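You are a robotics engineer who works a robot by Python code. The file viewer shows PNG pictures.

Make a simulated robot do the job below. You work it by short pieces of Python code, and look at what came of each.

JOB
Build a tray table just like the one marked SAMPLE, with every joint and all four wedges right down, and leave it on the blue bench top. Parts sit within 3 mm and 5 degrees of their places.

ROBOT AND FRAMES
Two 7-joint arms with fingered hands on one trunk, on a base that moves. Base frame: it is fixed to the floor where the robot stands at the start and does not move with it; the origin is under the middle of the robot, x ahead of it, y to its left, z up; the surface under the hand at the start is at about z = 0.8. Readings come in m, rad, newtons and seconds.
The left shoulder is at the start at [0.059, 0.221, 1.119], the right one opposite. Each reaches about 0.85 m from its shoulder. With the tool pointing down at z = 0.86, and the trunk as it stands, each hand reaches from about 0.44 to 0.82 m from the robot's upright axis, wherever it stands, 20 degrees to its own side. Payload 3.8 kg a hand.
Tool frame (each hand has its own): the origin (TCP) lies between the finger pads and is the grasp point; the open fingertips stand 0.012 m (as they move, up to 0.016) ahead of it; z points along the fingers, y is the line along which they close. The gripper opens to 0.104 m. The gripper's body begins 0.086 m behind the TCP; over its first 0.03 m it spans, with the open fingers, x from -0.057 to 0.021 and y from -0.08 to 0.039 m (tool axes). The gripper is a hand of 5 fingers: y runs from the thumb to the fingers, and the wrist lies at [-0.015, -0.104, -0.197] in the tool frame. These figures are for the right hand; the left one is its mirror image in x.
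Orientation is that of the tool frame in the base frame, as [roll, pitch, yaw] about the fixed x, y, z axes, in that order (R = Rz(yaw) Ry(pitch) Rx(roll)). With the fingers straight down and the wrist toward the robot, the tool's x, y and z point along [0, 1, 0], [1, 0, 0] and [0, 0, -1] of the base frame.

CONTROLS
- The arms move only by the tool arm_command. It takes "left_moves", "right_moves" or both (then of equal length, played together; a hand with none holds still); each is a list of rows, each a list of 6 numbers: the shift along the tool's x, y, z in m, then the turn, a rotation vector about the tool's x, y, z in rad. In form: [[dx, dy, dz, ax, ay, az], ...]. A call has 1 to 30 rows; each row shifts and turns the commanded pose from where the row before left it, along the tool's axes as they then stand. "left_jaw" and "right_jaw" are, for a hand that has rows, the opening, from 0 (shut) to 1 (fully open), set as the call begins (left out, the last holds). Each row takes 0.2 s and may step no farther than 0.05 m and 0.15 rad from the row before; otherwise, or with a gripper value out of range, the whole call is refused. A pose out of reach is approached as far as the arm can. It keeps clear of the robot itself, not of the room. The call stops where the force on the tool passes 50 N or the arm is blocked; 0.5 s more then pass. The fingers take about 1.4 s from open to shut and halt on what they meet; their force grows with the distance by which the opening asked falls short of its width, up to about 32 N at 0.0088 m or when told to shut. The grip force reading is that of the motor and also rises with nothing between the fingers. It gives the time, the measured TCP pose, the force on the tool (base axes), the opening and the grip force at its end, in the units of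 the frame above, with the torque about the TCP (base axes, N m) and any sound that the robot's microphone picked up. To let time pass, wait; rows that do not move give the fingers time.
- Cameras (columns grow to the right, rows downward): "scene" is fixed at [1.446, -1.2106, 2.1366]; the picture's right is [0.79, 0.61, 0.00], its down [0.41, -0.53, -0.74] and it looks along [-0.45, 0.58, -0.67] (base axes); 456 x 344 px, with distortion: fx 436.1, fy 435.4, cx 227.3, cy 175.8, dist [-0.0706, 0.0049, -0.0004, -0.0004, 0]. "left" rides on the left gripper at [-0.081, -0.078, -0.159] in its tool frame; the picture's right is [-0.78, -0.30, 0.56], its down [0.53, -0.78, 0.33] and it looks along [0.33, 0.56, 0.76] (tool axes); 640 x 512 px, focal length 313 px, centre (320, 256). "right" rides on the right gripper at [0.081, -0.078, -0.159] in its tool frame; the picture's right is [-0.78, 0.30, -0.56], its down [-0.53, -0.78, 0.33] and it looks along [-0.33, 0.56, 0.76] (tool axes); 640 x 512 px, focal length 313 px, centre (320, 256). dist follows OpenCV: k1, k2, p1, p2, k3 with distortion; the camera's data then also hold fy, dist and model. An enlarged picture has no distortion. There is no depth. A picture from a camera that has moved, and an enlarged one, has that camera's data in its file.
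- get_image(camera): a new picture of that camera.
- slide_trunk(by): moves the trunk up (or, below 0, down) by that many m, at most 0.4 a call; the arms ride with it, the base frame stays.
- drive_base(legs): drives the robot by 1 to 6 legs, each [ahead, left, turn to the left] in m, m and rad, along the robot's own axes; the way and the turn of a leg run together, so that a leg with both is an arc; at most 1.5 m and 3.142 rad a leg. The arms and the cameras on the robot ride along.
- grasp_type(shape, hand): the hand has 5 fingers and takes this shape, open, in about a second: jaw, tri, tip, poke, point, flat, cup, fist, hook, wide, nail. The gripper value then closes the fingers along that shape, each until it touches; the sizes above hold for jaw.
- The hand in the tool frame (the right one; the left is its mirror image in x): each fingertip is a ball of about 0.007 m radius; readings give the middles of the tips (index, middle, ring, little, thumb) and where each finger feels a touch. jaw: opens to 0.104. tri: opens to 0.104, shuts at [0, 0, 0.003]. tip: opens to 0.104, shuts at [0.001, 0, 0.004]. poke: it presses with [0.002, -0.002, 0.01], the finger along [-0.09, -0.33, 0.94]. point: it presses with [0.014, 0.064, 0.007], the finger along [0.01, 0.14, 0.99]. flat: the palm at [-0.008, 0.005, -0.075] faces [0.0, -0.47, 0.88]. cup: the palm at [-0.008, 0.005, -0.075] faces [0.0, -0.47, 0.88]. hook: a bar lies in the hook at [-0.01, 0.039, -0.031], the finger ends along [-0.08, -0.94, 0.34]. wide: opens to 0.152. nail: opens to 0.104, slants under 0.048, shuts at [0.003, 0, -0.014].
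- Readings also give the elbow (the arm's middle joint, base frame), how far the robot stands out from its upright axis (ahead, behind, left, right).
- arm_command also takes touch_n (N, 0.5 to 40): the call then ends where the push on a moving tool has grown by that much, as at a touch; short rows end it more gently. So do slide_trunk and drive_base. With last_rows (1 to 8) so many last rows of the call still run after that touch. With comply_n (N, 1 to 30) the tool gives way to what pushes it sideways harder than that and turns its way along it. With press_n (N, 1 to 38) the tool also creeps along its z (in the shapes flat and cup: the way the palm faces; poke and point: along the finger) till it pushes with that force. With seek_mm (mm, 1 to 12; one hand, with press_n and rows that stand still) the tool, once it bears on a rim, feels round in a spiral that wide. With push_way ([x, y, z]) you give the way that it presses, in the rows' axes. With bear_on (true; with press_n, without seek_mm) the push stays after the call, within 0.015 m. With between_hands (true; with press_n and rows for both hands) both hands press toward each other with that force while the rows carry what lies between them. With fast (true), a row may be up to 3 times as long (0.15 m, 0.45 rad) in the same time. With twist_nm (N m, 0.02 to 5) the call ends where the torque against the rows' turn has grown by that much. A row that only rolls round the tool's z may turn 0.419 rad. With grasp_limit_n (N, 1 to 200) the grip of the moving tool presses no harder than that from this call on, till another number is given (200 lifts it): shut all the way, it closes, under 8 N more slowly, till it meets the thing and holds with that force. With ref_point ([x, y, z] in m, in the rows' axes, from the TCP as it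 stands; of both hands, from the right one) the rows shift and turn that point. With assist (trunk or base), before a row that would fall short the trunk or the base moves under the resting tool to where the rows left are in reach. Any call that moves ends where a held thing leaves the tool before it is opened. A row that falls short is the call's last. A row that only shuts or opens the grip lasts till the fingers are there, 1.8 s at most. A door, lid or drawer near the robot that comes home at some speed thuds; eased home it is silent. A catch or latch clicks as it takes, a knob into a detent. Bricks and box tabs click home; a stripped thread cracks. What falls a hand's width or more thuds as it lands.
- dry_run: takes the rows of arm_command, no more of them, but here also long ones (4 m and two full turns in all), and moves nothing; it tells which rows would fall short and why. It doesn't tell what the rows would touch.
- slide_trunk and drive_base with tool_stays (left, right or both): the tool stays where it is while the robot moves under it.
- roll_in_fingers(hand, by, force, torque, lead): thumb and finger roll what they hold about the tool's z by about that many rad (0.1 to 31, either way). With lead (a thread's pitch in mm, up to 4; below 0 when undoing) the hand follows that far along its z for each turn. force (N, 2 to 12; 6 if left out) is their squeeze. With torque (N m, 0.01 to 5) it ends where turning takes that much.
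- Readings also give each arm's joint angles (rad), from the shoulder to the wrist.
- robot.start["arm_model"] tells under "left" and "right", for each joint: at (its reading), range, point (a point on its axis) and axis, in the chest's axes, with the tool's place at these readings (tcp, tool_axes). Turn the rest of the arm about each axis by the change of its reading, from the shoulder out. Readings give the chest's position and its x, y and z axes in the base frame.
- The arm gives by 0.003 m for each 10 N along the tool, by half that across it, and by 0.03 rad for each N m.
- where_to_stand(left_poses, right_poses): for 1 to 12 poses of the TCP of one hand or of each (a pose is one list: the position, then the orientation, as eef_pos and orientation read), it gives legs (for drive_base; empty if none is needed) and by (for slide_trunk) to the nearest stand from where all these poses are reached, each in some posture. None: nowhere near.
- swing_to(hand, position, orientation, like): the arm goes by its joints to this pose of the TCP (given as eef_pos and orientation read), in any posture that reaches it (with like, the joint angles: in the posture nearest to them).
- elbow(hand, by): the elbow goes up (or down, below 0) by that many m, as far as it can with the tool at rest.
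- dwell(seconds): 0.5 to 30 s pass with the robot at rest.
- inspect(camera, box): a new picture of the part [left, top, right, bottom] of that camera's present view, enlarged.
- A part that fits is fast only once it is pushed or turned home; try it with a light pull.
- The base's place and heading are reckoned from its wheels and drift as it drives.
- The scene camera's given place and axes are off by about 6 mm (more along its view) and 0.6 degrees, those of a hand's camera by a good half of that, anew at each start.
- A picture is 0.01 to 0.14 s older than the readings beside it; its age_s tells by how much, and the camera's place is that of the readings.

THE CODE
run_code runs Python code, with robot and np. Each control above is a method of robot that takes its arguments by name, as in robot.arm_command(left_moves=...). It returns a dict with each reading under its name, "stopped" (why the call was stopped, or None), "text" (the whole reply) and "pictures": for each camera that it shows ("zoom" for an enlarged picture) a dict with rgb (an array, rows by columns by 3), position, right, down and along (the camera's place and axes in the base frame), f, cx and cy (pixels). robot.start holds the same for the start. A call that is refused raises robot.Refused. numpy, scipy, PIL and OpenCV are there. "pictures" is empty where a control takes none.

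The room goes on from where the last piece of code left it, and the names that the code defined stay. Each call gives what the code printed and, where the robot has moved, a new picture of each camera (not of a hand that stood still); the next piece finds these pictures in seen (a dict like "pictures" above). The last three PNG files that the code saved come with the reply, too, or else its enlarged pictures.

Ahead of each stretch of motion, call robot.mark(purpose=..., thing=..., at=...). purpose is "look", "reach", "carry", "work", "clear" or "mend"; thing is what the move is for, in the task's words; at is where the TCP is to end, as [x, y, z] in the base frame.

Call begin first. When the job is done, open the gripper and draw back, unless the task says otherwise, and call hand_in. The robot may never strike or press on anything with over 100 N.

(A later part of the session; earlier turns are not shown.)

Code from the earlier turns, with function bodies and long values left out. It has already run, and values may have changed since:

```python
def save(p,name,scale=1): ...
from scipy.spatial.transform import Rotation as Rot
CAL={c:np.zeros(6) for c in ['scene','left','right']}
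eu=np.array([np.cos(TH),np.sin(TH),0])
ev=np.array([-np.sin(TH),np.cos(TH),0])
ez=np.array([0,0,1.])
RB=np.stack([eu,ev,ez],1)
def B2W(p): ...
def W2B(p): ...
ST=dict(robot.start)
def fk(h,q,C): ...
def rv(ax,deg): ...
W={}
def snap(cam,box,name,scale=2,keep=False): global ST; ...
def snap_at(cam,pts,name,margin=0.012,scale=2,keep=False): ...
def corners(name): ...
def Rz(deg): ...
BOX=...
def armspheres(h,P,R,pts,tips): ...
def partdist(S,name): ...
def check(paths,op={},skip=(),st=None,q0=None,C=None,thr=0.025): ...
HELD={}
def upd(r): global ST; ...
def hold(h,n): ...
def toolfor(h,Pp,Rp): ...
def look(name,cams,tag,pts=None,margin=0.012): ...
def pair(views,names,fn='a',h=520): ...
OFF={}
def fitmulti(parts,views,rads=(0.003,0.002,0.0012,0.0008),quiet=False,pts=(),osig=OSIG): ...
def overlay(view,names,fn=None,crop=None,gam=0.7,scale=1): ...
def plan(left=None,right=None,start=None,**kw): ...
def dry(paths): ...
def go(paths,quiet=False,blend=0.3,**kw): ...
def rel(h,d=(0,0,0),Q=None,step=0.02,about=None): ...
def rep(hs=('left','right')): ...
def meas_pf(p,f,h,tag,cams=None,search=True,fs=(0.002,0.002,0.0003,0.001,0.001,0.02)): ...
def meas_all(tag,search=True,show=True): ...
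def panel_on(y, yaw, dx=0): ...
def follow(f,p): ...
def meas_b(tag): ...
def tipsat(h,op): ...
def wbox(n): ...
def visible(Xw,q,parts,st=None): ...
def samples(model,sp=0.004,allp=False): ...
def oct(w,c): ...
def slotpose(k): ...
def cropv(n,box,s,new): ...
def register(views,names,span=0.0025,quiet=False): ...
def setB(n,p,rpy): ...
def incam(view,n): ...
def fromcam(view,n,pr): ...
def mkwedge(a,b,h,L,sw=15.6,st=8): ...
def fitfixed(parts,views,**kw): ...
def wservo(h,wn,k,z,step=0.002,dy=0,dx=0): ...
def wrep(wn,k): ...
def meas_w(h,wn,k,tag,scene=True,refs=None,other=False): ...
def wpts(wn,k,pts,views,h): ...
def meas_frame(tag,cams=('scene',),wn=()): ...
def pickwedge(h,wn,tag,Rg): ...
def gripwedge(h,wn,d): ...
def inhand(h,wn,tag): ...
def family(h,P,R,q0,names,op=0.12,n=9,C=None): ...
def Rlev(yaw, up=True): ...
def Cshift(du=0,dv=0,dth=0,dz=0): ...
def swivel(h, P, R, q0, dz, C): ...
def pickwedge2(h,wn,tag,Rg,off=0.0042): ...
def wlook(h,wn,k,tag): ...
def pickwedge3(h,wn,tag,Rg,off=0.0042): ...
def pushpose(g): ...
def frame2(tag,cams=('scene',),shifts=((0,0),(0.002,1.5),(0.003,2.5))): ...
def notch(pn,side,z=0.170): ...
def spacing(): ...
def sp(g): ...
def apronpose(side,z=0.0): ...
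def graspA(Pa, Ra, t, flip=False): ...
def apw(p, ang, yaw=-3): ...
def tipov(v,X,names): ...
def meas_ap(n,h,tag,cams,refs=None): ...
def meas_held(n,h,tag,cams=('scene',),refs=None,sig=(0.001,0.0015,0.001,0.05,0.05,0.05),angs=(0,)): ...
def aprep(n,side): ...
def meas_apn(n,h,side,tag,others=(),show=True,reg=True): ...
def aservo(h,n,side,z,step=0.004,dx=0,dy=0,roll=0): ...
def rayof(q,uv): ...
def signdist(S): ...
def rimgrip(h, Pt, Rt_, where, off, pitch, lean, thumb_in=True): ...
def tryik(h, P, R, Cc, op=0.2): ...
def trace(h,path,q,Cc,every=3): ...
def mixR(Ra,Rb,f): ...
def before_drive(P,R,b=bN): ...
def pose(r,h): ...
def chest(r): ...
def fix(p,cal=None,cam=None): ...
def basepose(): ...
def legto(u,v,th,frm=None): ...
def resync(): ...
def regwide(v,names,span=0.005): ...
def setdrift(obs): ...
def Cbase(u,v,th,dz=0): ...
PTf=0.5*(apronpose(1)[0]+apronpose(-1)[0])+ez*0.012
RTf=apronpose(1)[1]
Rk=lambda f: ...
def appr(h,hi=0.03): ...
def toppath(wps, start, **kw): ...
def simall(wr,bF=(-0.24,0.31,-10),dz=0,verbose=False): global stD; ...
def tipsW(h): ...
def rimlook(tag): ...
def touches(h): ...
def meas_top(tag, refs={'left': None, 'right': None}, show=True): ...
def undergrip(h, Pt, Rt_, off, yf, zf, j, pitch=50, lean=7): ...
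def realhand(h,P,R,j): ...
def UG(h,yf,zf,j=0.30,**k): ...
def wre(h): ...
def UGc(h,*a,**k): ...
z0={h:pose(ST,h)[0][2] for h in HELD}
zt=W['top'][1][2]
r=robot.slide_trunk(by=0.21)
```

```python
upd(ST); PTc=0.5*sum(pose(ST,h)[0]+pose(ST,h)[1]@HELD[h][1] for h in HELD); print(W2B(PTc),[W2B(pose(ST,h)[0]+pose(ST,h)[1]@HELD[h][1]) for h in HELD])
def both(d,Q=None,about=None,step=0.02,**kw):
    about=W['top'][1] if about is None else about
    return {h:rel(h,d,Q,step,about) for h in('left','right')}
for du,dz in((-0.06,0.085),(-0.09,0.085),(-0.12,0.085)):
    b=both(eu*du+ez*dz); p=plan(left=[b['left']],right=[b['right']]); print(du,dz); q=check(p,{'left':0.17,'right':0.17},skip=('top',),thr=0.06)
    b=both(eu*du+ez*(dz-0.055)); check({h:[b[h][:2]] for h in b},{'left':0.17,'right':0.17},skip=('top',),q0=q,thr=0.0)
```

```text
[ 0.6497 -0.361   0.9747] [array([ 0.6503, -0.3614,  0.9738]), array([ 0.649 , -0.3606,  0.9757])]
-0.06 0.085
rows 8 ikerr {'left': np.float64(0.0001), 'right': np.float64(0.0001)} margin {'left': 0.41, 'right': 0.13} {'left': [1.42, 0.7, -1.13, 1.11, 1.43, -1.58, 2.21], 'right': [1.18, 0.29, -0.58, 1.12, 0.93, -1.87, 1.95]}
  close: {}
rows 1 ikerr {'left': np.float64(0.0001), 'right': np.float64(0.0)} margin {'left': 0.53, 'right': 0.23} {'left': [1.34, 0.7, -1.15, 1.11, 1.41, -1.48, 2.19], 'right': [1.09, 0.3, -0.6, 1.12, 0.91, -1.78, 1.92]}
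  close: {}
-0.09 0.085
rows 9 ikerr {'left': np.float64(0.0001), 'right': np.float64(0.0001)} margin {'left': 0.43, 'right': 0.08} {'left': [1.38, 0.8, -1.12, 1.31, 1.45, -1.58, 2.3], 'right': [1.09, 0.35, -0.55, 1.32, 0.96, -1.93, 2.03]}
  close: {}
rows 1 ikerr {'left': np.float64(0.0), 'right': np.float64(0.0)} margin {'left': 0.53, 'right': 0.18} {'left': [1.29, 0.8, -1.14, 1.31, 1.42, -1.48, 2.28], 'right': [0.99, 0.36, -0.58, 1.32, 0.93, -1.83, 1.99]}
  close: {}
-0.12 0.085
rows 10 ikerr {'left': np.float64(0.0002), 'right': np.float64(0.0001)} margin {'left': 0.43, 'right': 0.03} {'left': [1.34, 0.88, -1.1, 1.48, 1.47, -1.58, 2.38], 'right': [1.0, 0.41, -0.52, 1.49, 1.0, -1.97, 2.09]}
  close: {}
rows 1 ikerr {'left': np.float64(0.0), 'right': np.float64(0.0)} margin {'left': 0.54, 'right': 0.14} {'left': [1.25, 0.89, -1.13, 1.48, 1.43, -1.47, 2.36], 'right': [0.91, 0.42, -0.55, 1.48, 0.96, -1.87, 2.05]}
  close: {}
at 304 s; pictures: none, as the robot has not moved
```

```python
b=both(-eu*0.055+ez*0.08,step=0.016); p=plan(left=[b['left']],right=[b['right']],w=3); d=dry(p)
if d['text'].startswith('every'):
    r=go(p,blend=0)
    PTc=0.5*sum(pose(ST,h)[0]+pose(ST,h)[1]@HELD[h][1] for h in HELD); yawT=np.degrees(Rot.from_matrix(RB.T@W['top'][2]).as_euler('xyz'))[2]
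    Pb,hb=basepose(); PTf=0.5*(apronpose(1)[0]+apronpose(-1)[0])+ez*0.012; RTf=apronpose(1)[1]; yawF=-2.35
    dth=yawF-yawT; relv=rv(ez,dth)@(PTc-Pb); th=np.degrees(hb)+6.5+dth
    g1=W2B(B2W((0.425,-0.10,0))-relv); g2=W2B(PTf-eu*0.006-relv); print(W2B(PTc),yawT,g1,g2,th)
    l1=legto(g1[0],g1[1],th); l2=legto(g2[0],g2[1],th,frm=(B2W((g1[0],g1[1],0)),np.radians(th-6.5))); print(l1,l2)
    # sweep check
    qn={h:np.array(ST[h+'_joint angles']) for h in HELD}; Cn=chest(ST); worst={}
    for A,Bq,ta,tb in((W2B(Pb),g1,th-dth,th),(g1,g2,th,th)):
        for f in np.linspace(0,1,12):
            Q=rv(ez,ta+(tb-ta)*f-(th-dth)); T=B2W(np.r_[(A+(Bq-A)*f)[:2],0]); Cc=(Q@(Cn[0]-Pb)+T,Q@Cn[1])
            for h in qn:
                P,R,pts,_=fk(h,qn[h],Cc); S,Nn=armspheres(h,P,R,pts,tipsat(h,0.17)); Xb=S[:,:3]@RB
                ds={n:partdist(S,n) for n in('pA','pB','a1','a2')}; ds['sign']=signdist(S)
                for bx in('sample','box'): ds[bx]=np.linalg.norm(np.maximum(np.maximum(np.array(BOX[bx][0])-Xb,Xb-np.array(BOX[bx][1])),0),axis=1)-S[:,3]
                for n,dd in ds.items():
                    if dd.min()<worst.get((h,n),(0.07,))[0]: worst[(h,n)]=(round(dd.min(),3),Nn[dd.argmin()])
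    print(worst)
```

```text
DRY every row is in reach
left B [ 0.6387 -0.2024  1.0613] F [-1.3  0.3 -3.4] T [-0.36  0.03  0.  ] op 0.0164 grip 16.0 q [ 1.43  0.68 -1.13  1.08  1.43 -1.57  2.19]
right B [ 0.5525 -0.5212  1.0599] F [-0.4  0.2 -2.4] T [ 0.36 -0.03 -0.01] op 0.0187 grip 15.3 q [ 1.18  0.27 -0.58  1.09  0.92 -1.86  1.94]
t 306.1 stopped None ['left_touch: [[-0.0096, 0.0233, -0.0045], [0.0076, 0.0171, 0.0009], -, -, [0.0011, -0.0019, 0.0052]]', 'right_touch: [[0.0104, 0.0252, -0.007], [-0.0091, 0.0156, 0.0013], -, -, [-0.0008, -0.0024, 0.0049]]']
  err left [-0.8 -0.7  1.5] mm [0.11 0.01 0.07] deg
  err right [-1.2 -1.4  1.1] mm [-0. -0.  0.] deg
[ 0.5937 -0.3621  1.0559] 0.06387040576393581 [-0.194  -0.0272 -1.0559] [-0.1884  0.3035 -0.0512] -12.666067952441912
[-0.22018386737277265, 0.24950205542561107, -0.042129986297032185] [-0.06705696722420247, 0.3238810177752674, 0.0]
{('left', 'a1'): (np.float64(0.049), 'i'), ('left', 'pB'): (np.float64(0.035), 'm'), ('left', 'sample'): (np.float64(0.038), 'cam'), ('left', 'pA'): (np.float64(0.035), 'm'), ('right', 'pB'): (np.float64(0.039), 'm'), ('right', 'a2'): (np.float64(0.045), 'm')}
at 306 s; pictures: scene, right, left
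```

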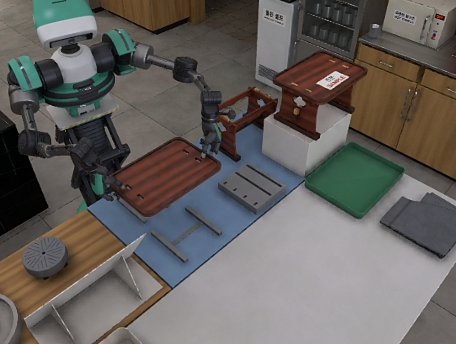

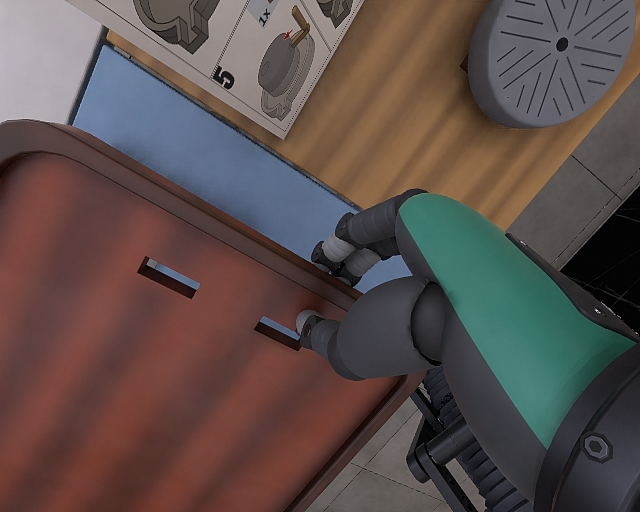

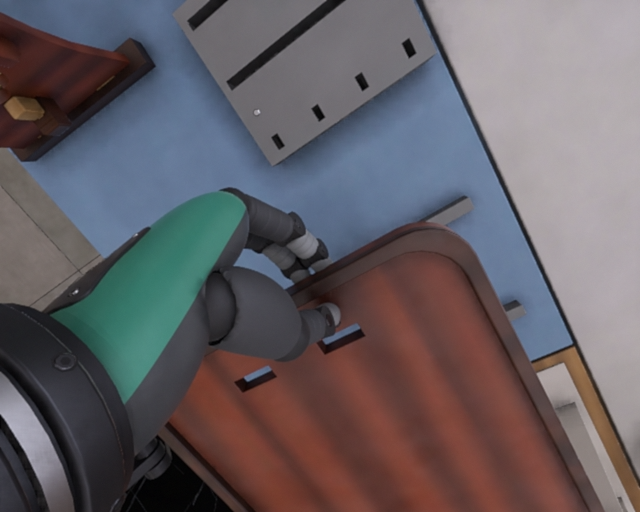

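```python
W['stop']=(W['top'][0],B2W((0.735,0.39,1.2045)),Rz(0))
vS=look('stop',['scene'],'W0'); best=None
for du in(-0.012,0,0.012):
    for dv in(-0.012,0,0.012):
        W['stop']=(W['top'][0],B2W((0.735+du,0.39+dv,1.2045)),Rz(0)); s=fitmulti({'stop':(0.01,0.01,0.0005,0.001,0.001,0.03)},vS,rads=(0.006,0.003,0.0012),quiet=True)
        if best is None or s>best[0]: best=(s,W['stop'])
W['stop']=best[1]; print(best[0],W2B(W['stop'][1]),np.round(np.degrees(Rot.from_matrix(RB.T@W['stop'][2]).as_euler('xyz')),2)); overlay(vS[0],['stop'],'a'); STOP=W.pop('stop')
```

```text
230.4762061498848 [0.727  0.3907 1.2042] [-0.03  0.02  0.22]
at 306 s; pictures: a.png
```

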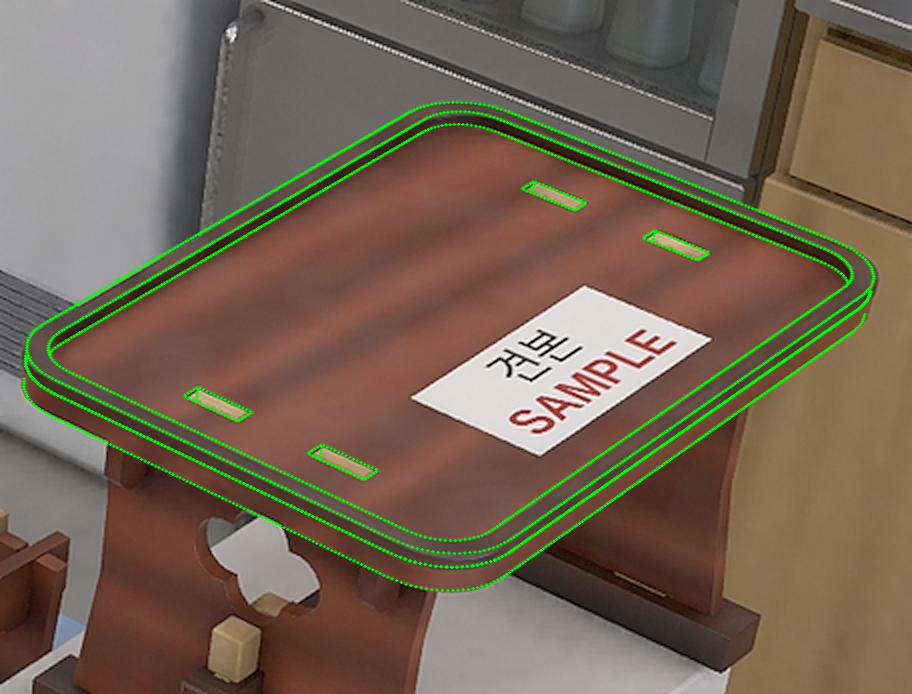

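```python
BOX['sample']=((0.597,0.205,1.0),(0.865,0.575,1.215))
r=robot.drive_base(legs=[l1,l2]); upd(r); resync(); rep(); print(ST['robot x, y, heading'],W2B(basepose()[0]))
PTc=0.5*sum(pose(ST,h)[0]+pose(ST,h)[1]@HELD[h][1] for h in HELD); print('top by hands',W2B(PTc))
vt=meas_top('W1')
snap('right',[0,0,640,512],'W1r',2); snap('left',[0,0,640,512],'W1l',2)
pair(['W1r','W1l'],['pA','pB','a1','a2','str','f1','f2','rack','top','w1','w4'],'b',h=700)
```

```text
left B [0.4879 0.3699 1.0622] F [-0.   0.4 -3.6] T [-0.35  0.01  0.01] op 0.0162 grip 15.9 q [ 1.43  0.68 -1.13  1.08  1.43 -1.57  2.18]
right B [0.3828 0.0559 1.06  ] F [ 0.3 -0.1 -4.1] T [ 0.41 -0.05  0.01] op 0.0188 grip 16.3 q [ 1.18  0.27 -0.58  1.09  0.92 -1.86  1.93]
t 311.0 stopped None ['left_touch: [[-0.0095, 0.0233, -0.0045], [0.0097, 0.0176, 0.0011], -, -, [0.0012, -0.0019, 0.005]]', 'right_touch: [[0.0108, 0.0251, -0.0069], [-0.0078, 0.0158, 0.0012], -, -, [-0.0018, -0.0028, 0.0052]]']
[-0.146, 0.3183, -0.359] [-0.1815  0.3006  0.    ]
top by hands [0.4333 0.2128 1.0567]
score 162 top [0.429  0.2111 1.0548] [ 0.62 -0.92 -3.3 ]
at 311 s; pictures: scene, right, left, a.png, b.png
```

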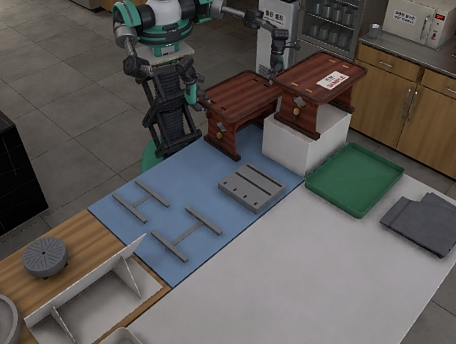

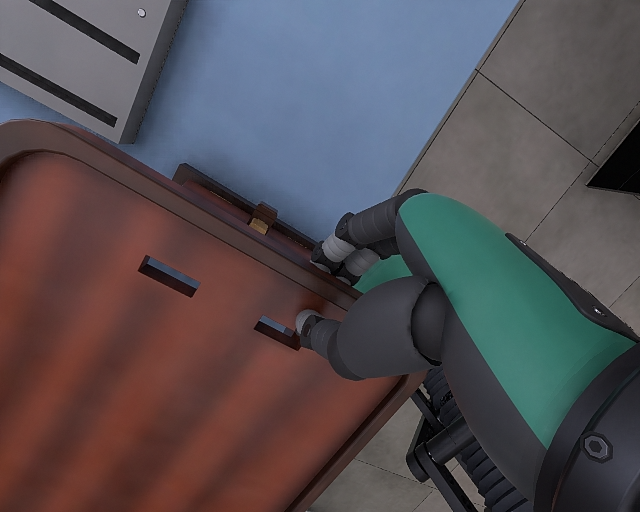

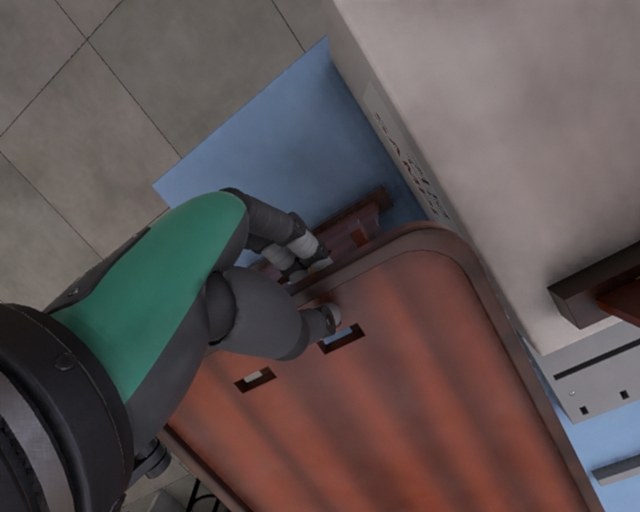

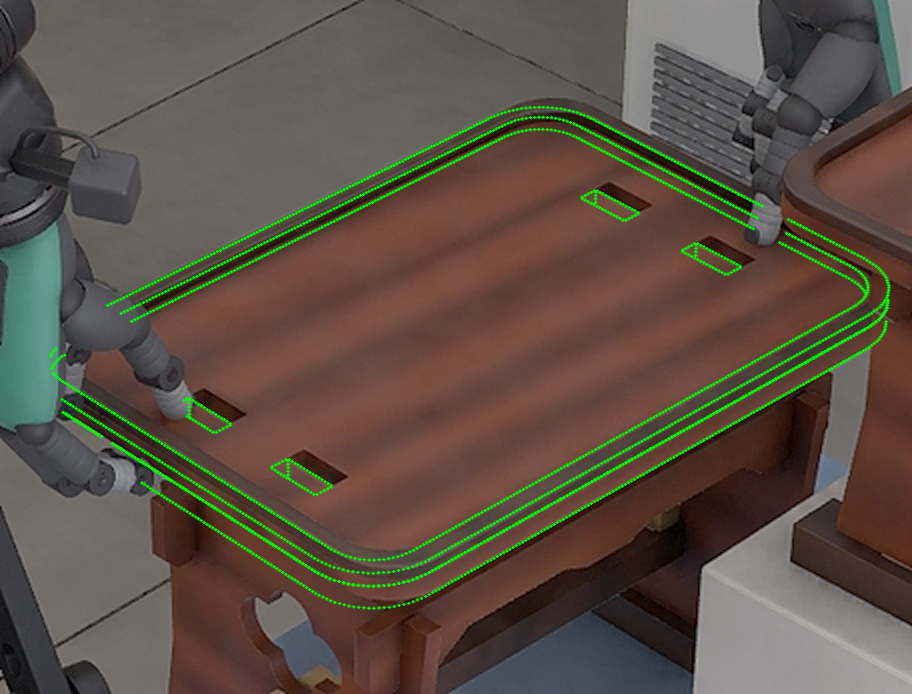

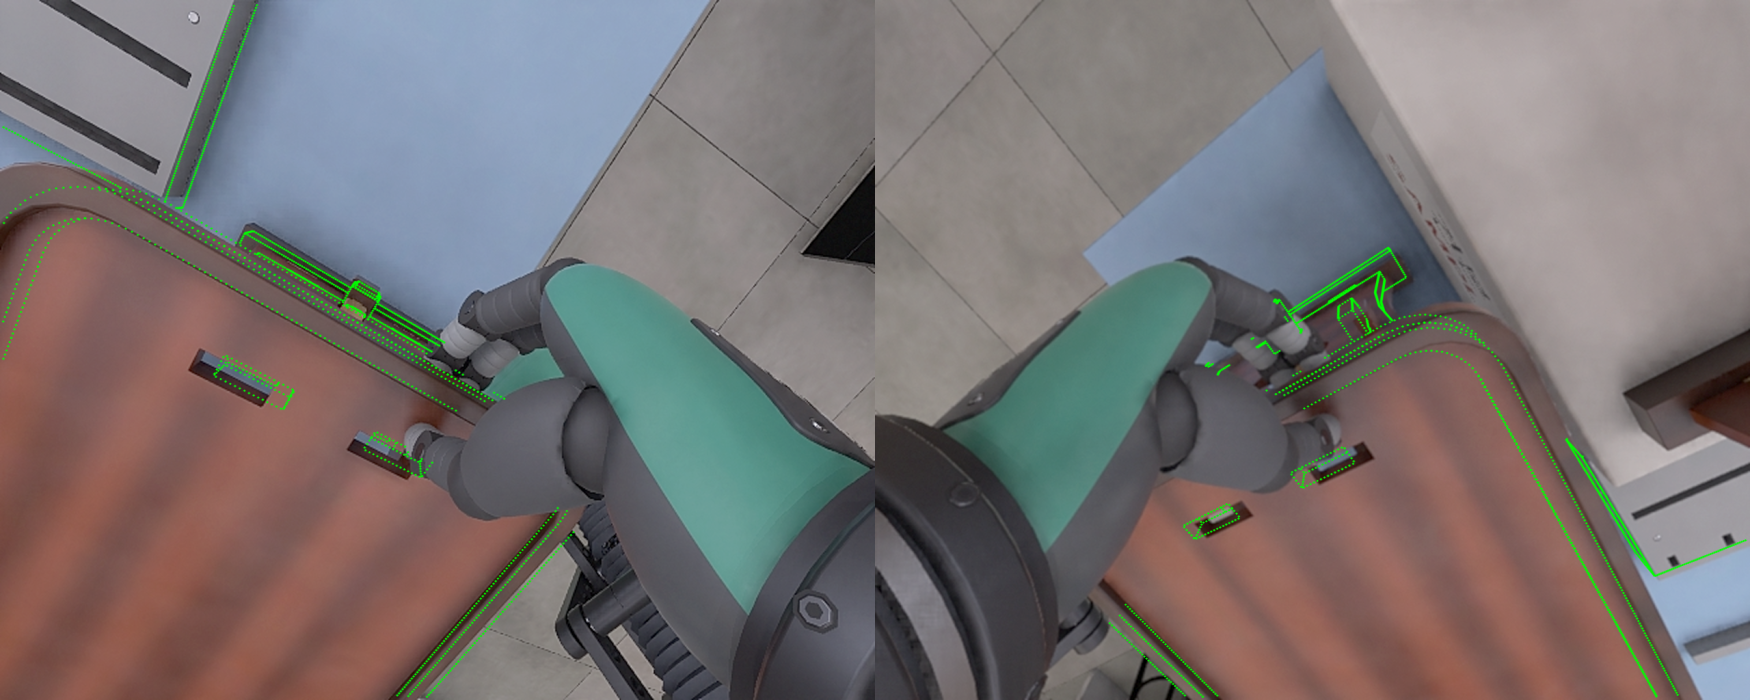

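```python
snap('left',[0,0,640,512],'Xl',2); snap('right',[0,0,640,512],'Xr',2)
vt=look('top',['scene'],'Xt',pts=np.r_[corners('top'),corners('f1'),corners('f2')])
print(vt)
overlay('Xl',['top','rack','f1','f2','pA','pB','a1','a2'],'a'); overlay('Xr',['top','rack','f1','f2','pA','pB','a1','a2'],'b'); overlay(vt[0],['top','f1','f2','pA','pB','a1','a2'],'c')
for n in ['top','pA','pB','f1','f2','a1','a2','str']: print(n,W2B(W[n][1]),np.round(np.degrees(Rot.from_matrix(RB.T@W[n][2]).as_euler('xyz')),2))
print(CAL); print(OFF)
```

```text
['Xts']
top [0.429  0.2111 1.0548] [ 0.62 -0.92 -3.3 ]
pA [0.442  0.3657 0.8227] [-0.01 -0.02 -2.47]
pB [0.4311 0.096  0.8227] [ 0.13  0.07 -2.41]
f1 [0.443  0.3663 0.8225] [ 0.01 -0.   -2.15]
f2 [0.4311 0.0973 0.8222] [-0.04 -0.06 -2.52]
a1 [0.5084 0.2275 0.9922] [ 0.02  0.4  -2.39]
a2 [0.3644 0.2333 0.992 ] [ 0.07  0.49 -2.35]
str [0.4364 0.232  0.872 ] [-0.15  1.28 -2.11]
{'scene': array([-0.0005, -0.0031,  0.0039, -0.0153,  0.0023,  0.0009]), 'left': array([ 0.0001,  0.0038, -0.0027,  0.0006, -0.0016, -0.0031]), 'right': array([ 0.0024,  0.0026,  0.0073,  0.0025, -0.0009, -0.0017])}
{('right', 274.9): array([ 0.0015,  0.0029, -0.002 , -0.0024,  0.0009, -0.0008]), ('left', 274.9): array([-0.0042,  0.0032,  0.0012,  0.0028,  0.0076, -0.0047]), ('left', 279.4): array([-0.003 , -0.0002,  0.0009,  0.0003, -0.0006, -0.0011]), ('right', 279.4): array([ 0.0018,  0.0001,  0.0005,  0.0001,  0.    , -0.0003]), ('left', 281.5): array([-0.0038, -0.0014,  0.0029,  0.0006, -0.0005, -0.0006]), ('right', 281.5): array([ 0.0004, -0.0002,  0.0014,  0.0001, -0.    , -0.0003]), ('left', 283.5): array([-0.0041, -0.0004,  0.0029,  0.0005, -0.0006, -0.0007]), ('right', 283.5): array([-0.0003,  0.0005, -0.0005, -0.0001, -0.    ,  0.    ]), ('left', 293.6): array([-0.0034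, -0.    ,  0.0015, -0.0001, -0.0002, -0.0008]), ('right', 293.6): array([ 0.001 ,  0.0006,  0.0009,  0.0003,  0.0001, -0.0004]), ('left', 295.5): array([-0.0032,  0.0004,  0.0014,  0.0001, -0.0003, -0.0006]), ('right', 295.5): array([ 0.0014,  0.0005,  0.0012,  0.0003,  0.0002, -0.0004]), ('left', 299.5): array([-0.0027, -0.0007,  0.0011,  0.0002,  0.0001, -0.0009]), ('right', 299.5): array([-0.0003,  0.0006,  0.0017,  0.0002,  0.    , -0.0005])}
at 311 s; pictures: a.png, b.png, c.png
```

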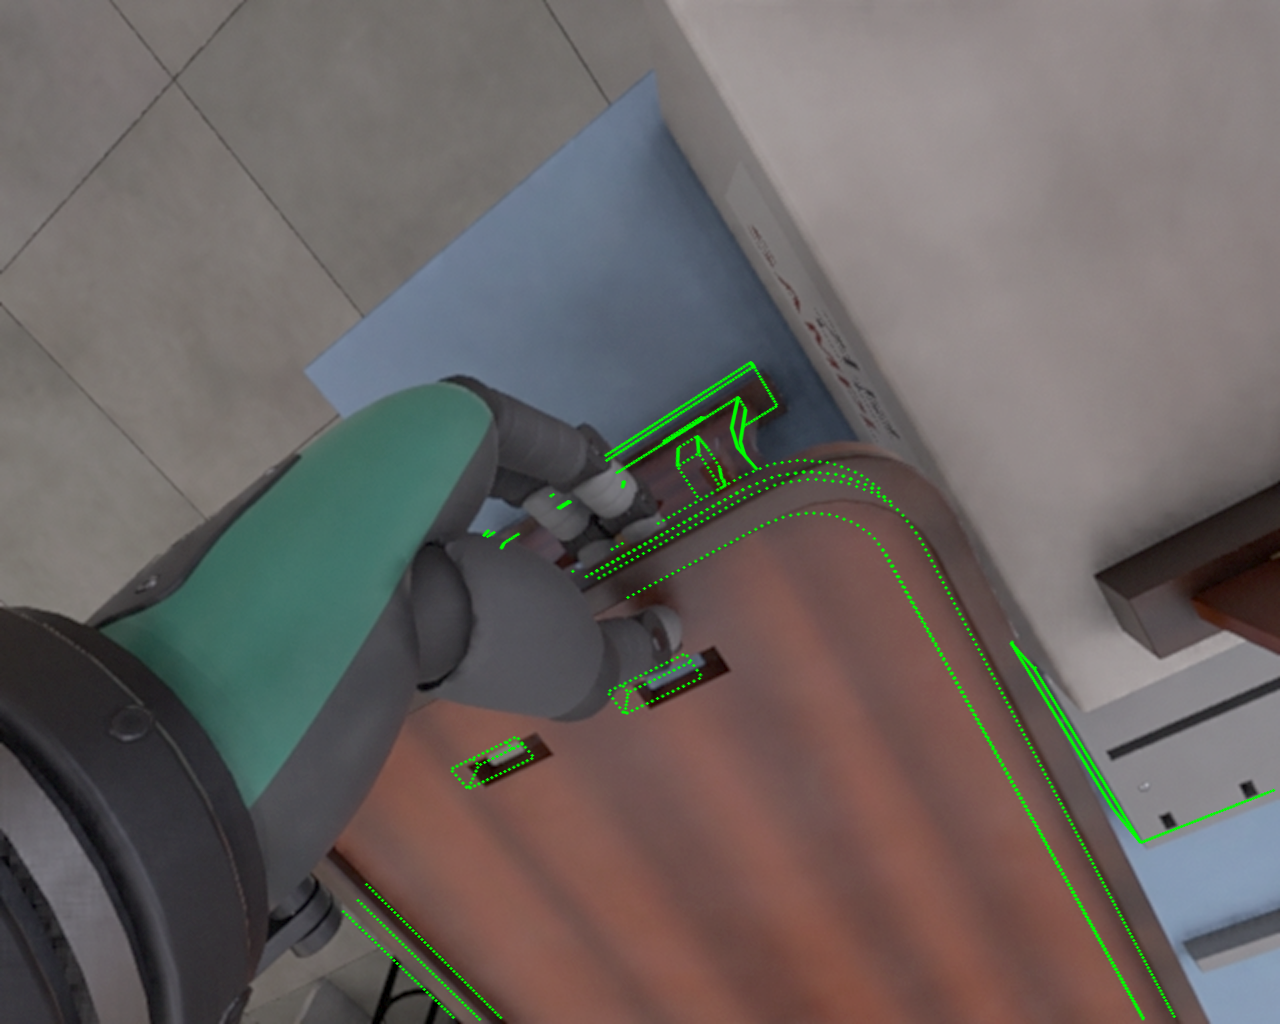

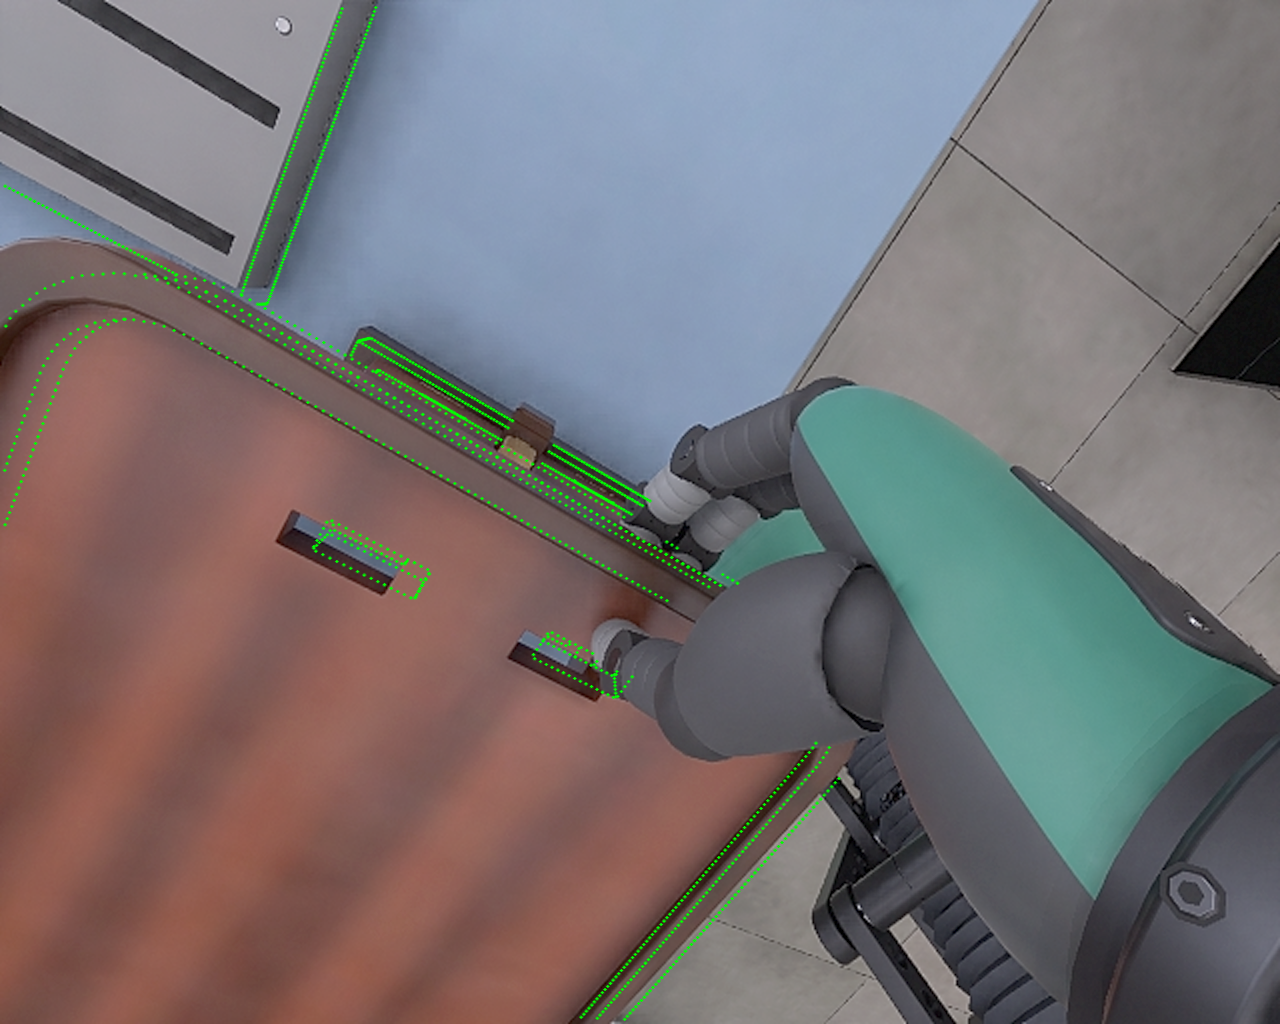

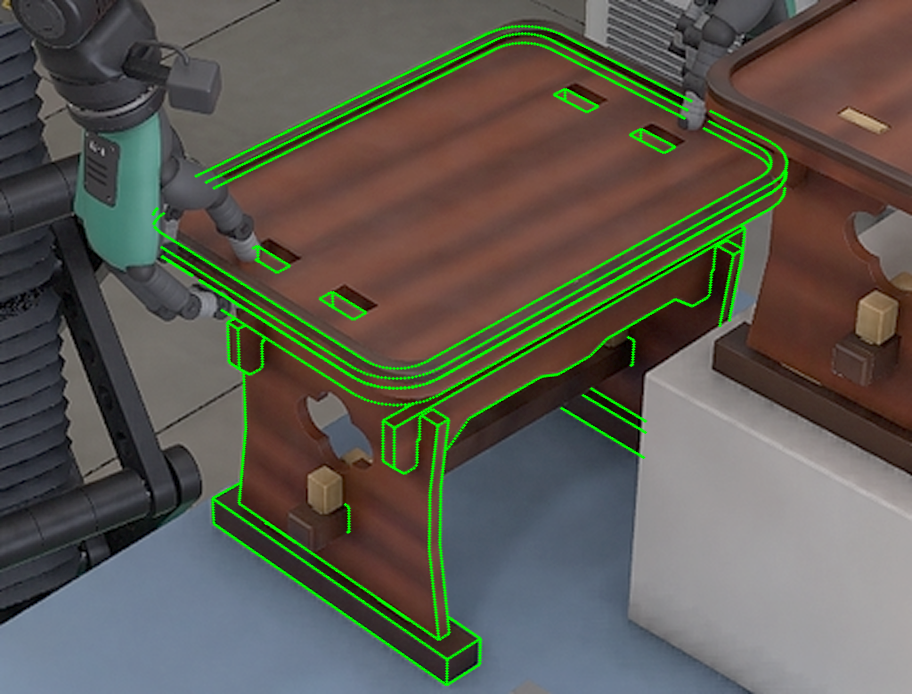

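```python
def topby(h):
    P,R=pose(ST,h); n,p,r=HELD[h]; return P+R@p,R@r
def rpyB(R): return np.round(np.degrees(Rot.from_matrix(RB.T@R).as_euler('xyz')),2)
for h in('left','right'):
    P,R=topby(h); print(h,W2B(P),rpyB(R))
Pl,Rl=topby('left'); Pr,Rr=topby('right')
W['top']=(W['top'][0],(Pl+Pr)/2,mixR(Rl,Rr,0.5) if True else Rl)
ol=regwide('Xl',['rack','f1','pA'],0.008); orr=regwide('Xr',['rack','f2','pB','str','w1','w2','w3','w4'],0.008)
overlay('Xl',['top','rack','f1','f2','pA','pB','a1','a2','str'],'a'); overlay('Xr',['top','rack','f1','f2','pA','pB','a1','a2','str','w1','w2','w3','w4'],'b');
```

```text
left [0.4348 0.2129 1.056 ] [ 0.41 -1.2  -3.31]
right [0.4317 0.2127 1.0575] [ 0.56 -0.92 -3.07]
Xl score 137 shift [-6.3  7.1 -1.3] rot [ 0.01 -0.07  0.48]
Xr score 127 shift [-4.5  9.  -5.1] rot [-0.26 -0.63  0.62]
at 311 s; pictures: a.png, b.png
```

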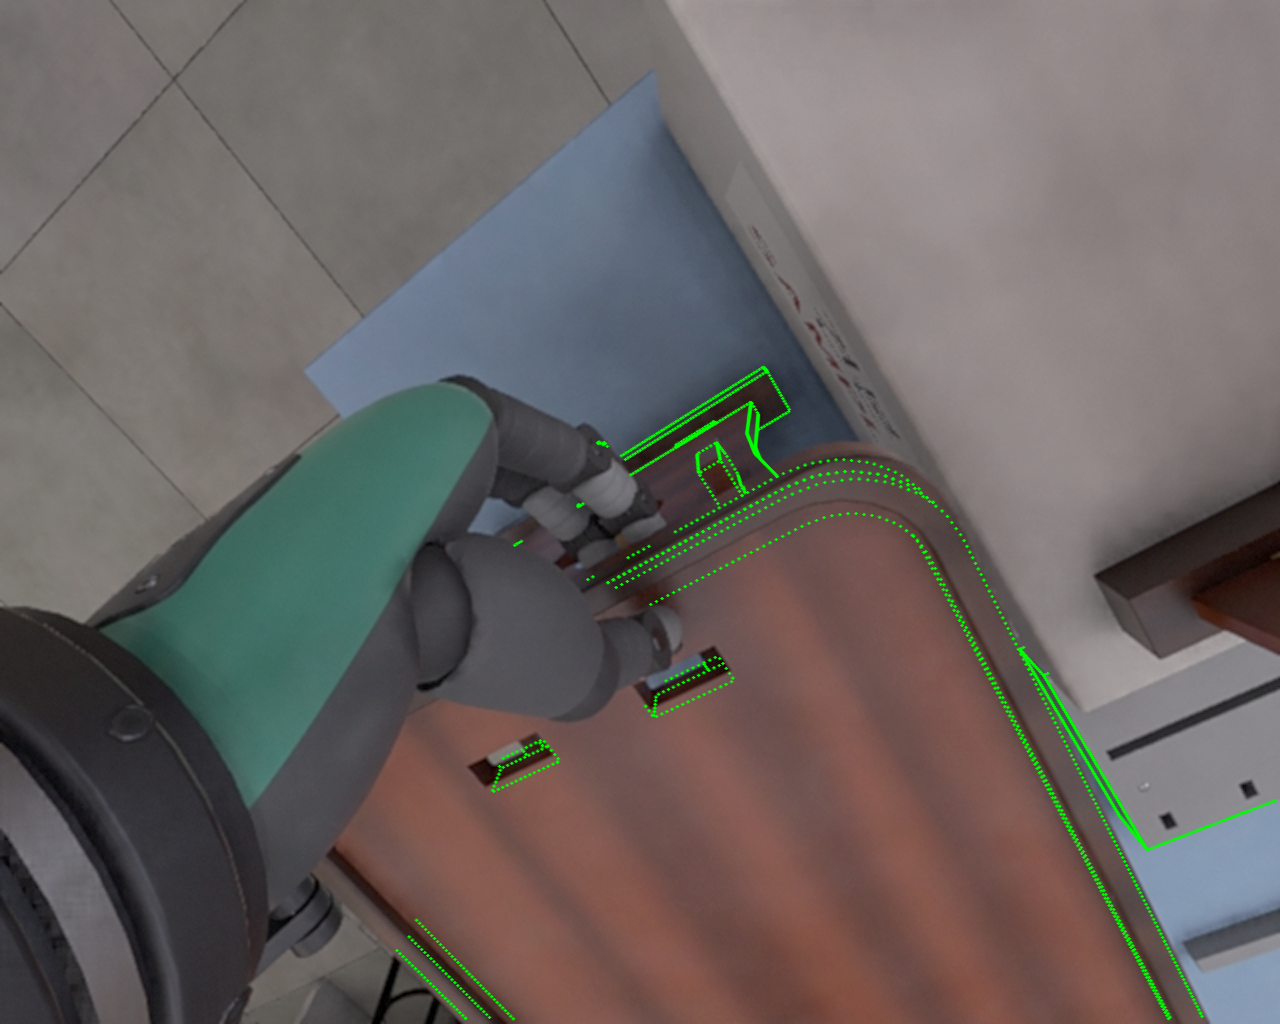

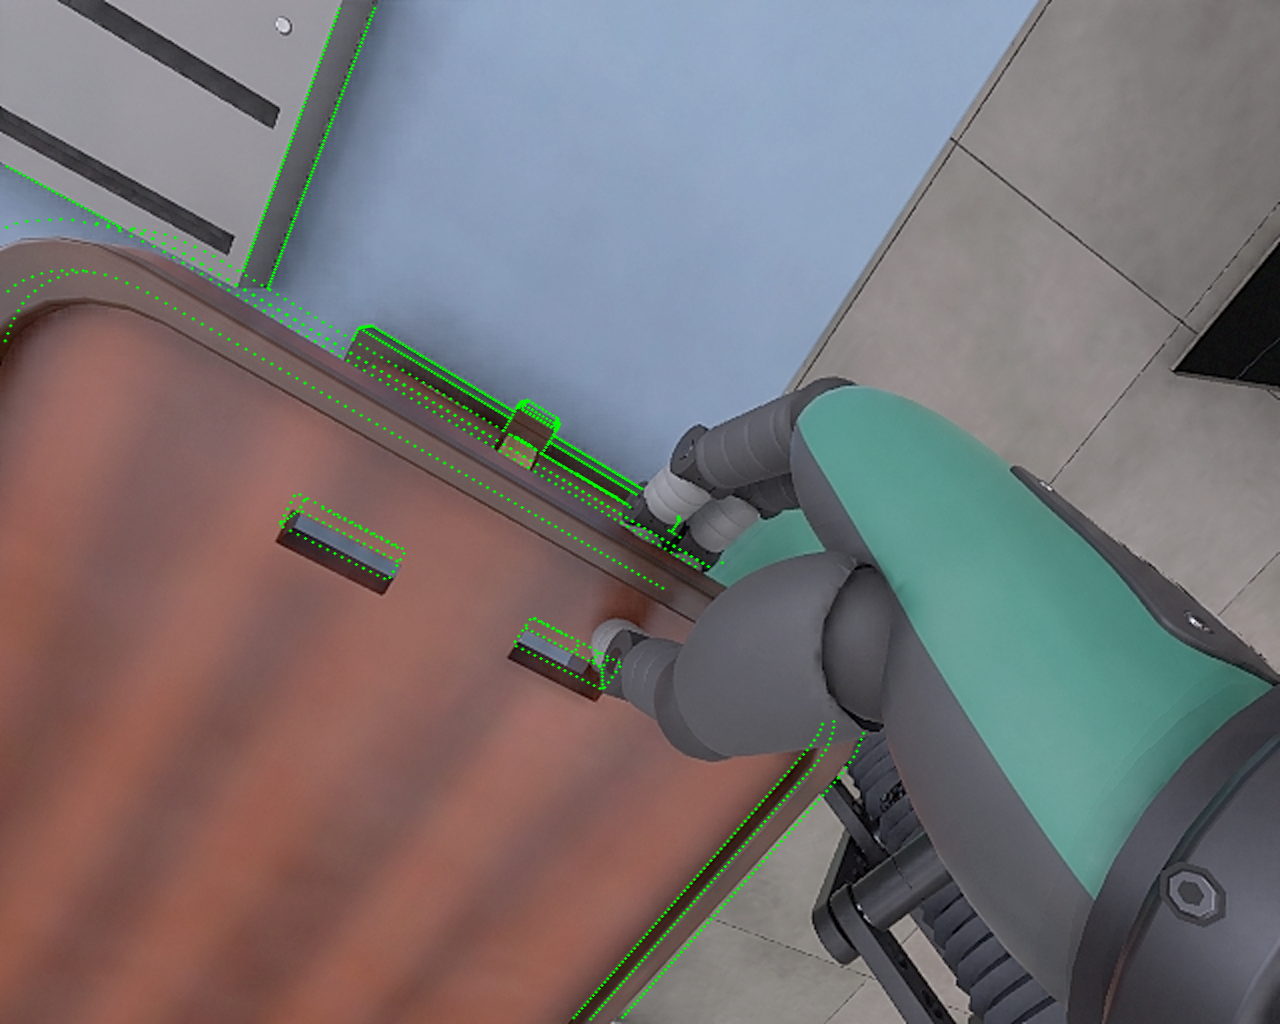

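```python
setdrift([ol,orr])
def mort(sx,sy): return np.array([[sx*35+a*15.4,sy*135+b*5.3,0] for a,b in((1,1),(1,-1),(-1,-1),(-1,1))],float)
Pl,Rl=topby('left'); Pr,Rr=topby('right'); W['top']=(W['top'][0],(Pl+Pr)/2,mixR(Rl,Rr,0.5)); print(W2B(W['top'][1]),rpyB(W['top'][2]))
def mw(sy): return np.r_[mort(1,sy),mort(-1,sy)]/1000@W['top'][2].T+W['top'][1]
snap_at('left',mw(1),'Xlz',0.015); snap_at('right',mw(-1),'Xrz',0.015); snap_at('scene',mw(1),'Xsl',0.02); snap_at('scene',mw(-1),'Xsr',0.02)
overlay('Xlz',['top'],'a'); overlay('Xrz',['top'],'b'); save(np.concatenate([overlay('Xsl',['top']),overlay('Xsr',['top'])],1),'c.png')
```

```text
drift 0.87 [-1.6  5.5  0. ]
[0.4278 0.2203 1.0567] [ 0.48 -1.06 -2.64]
at 311 s; pictures: a.png, b.png, c.png
```

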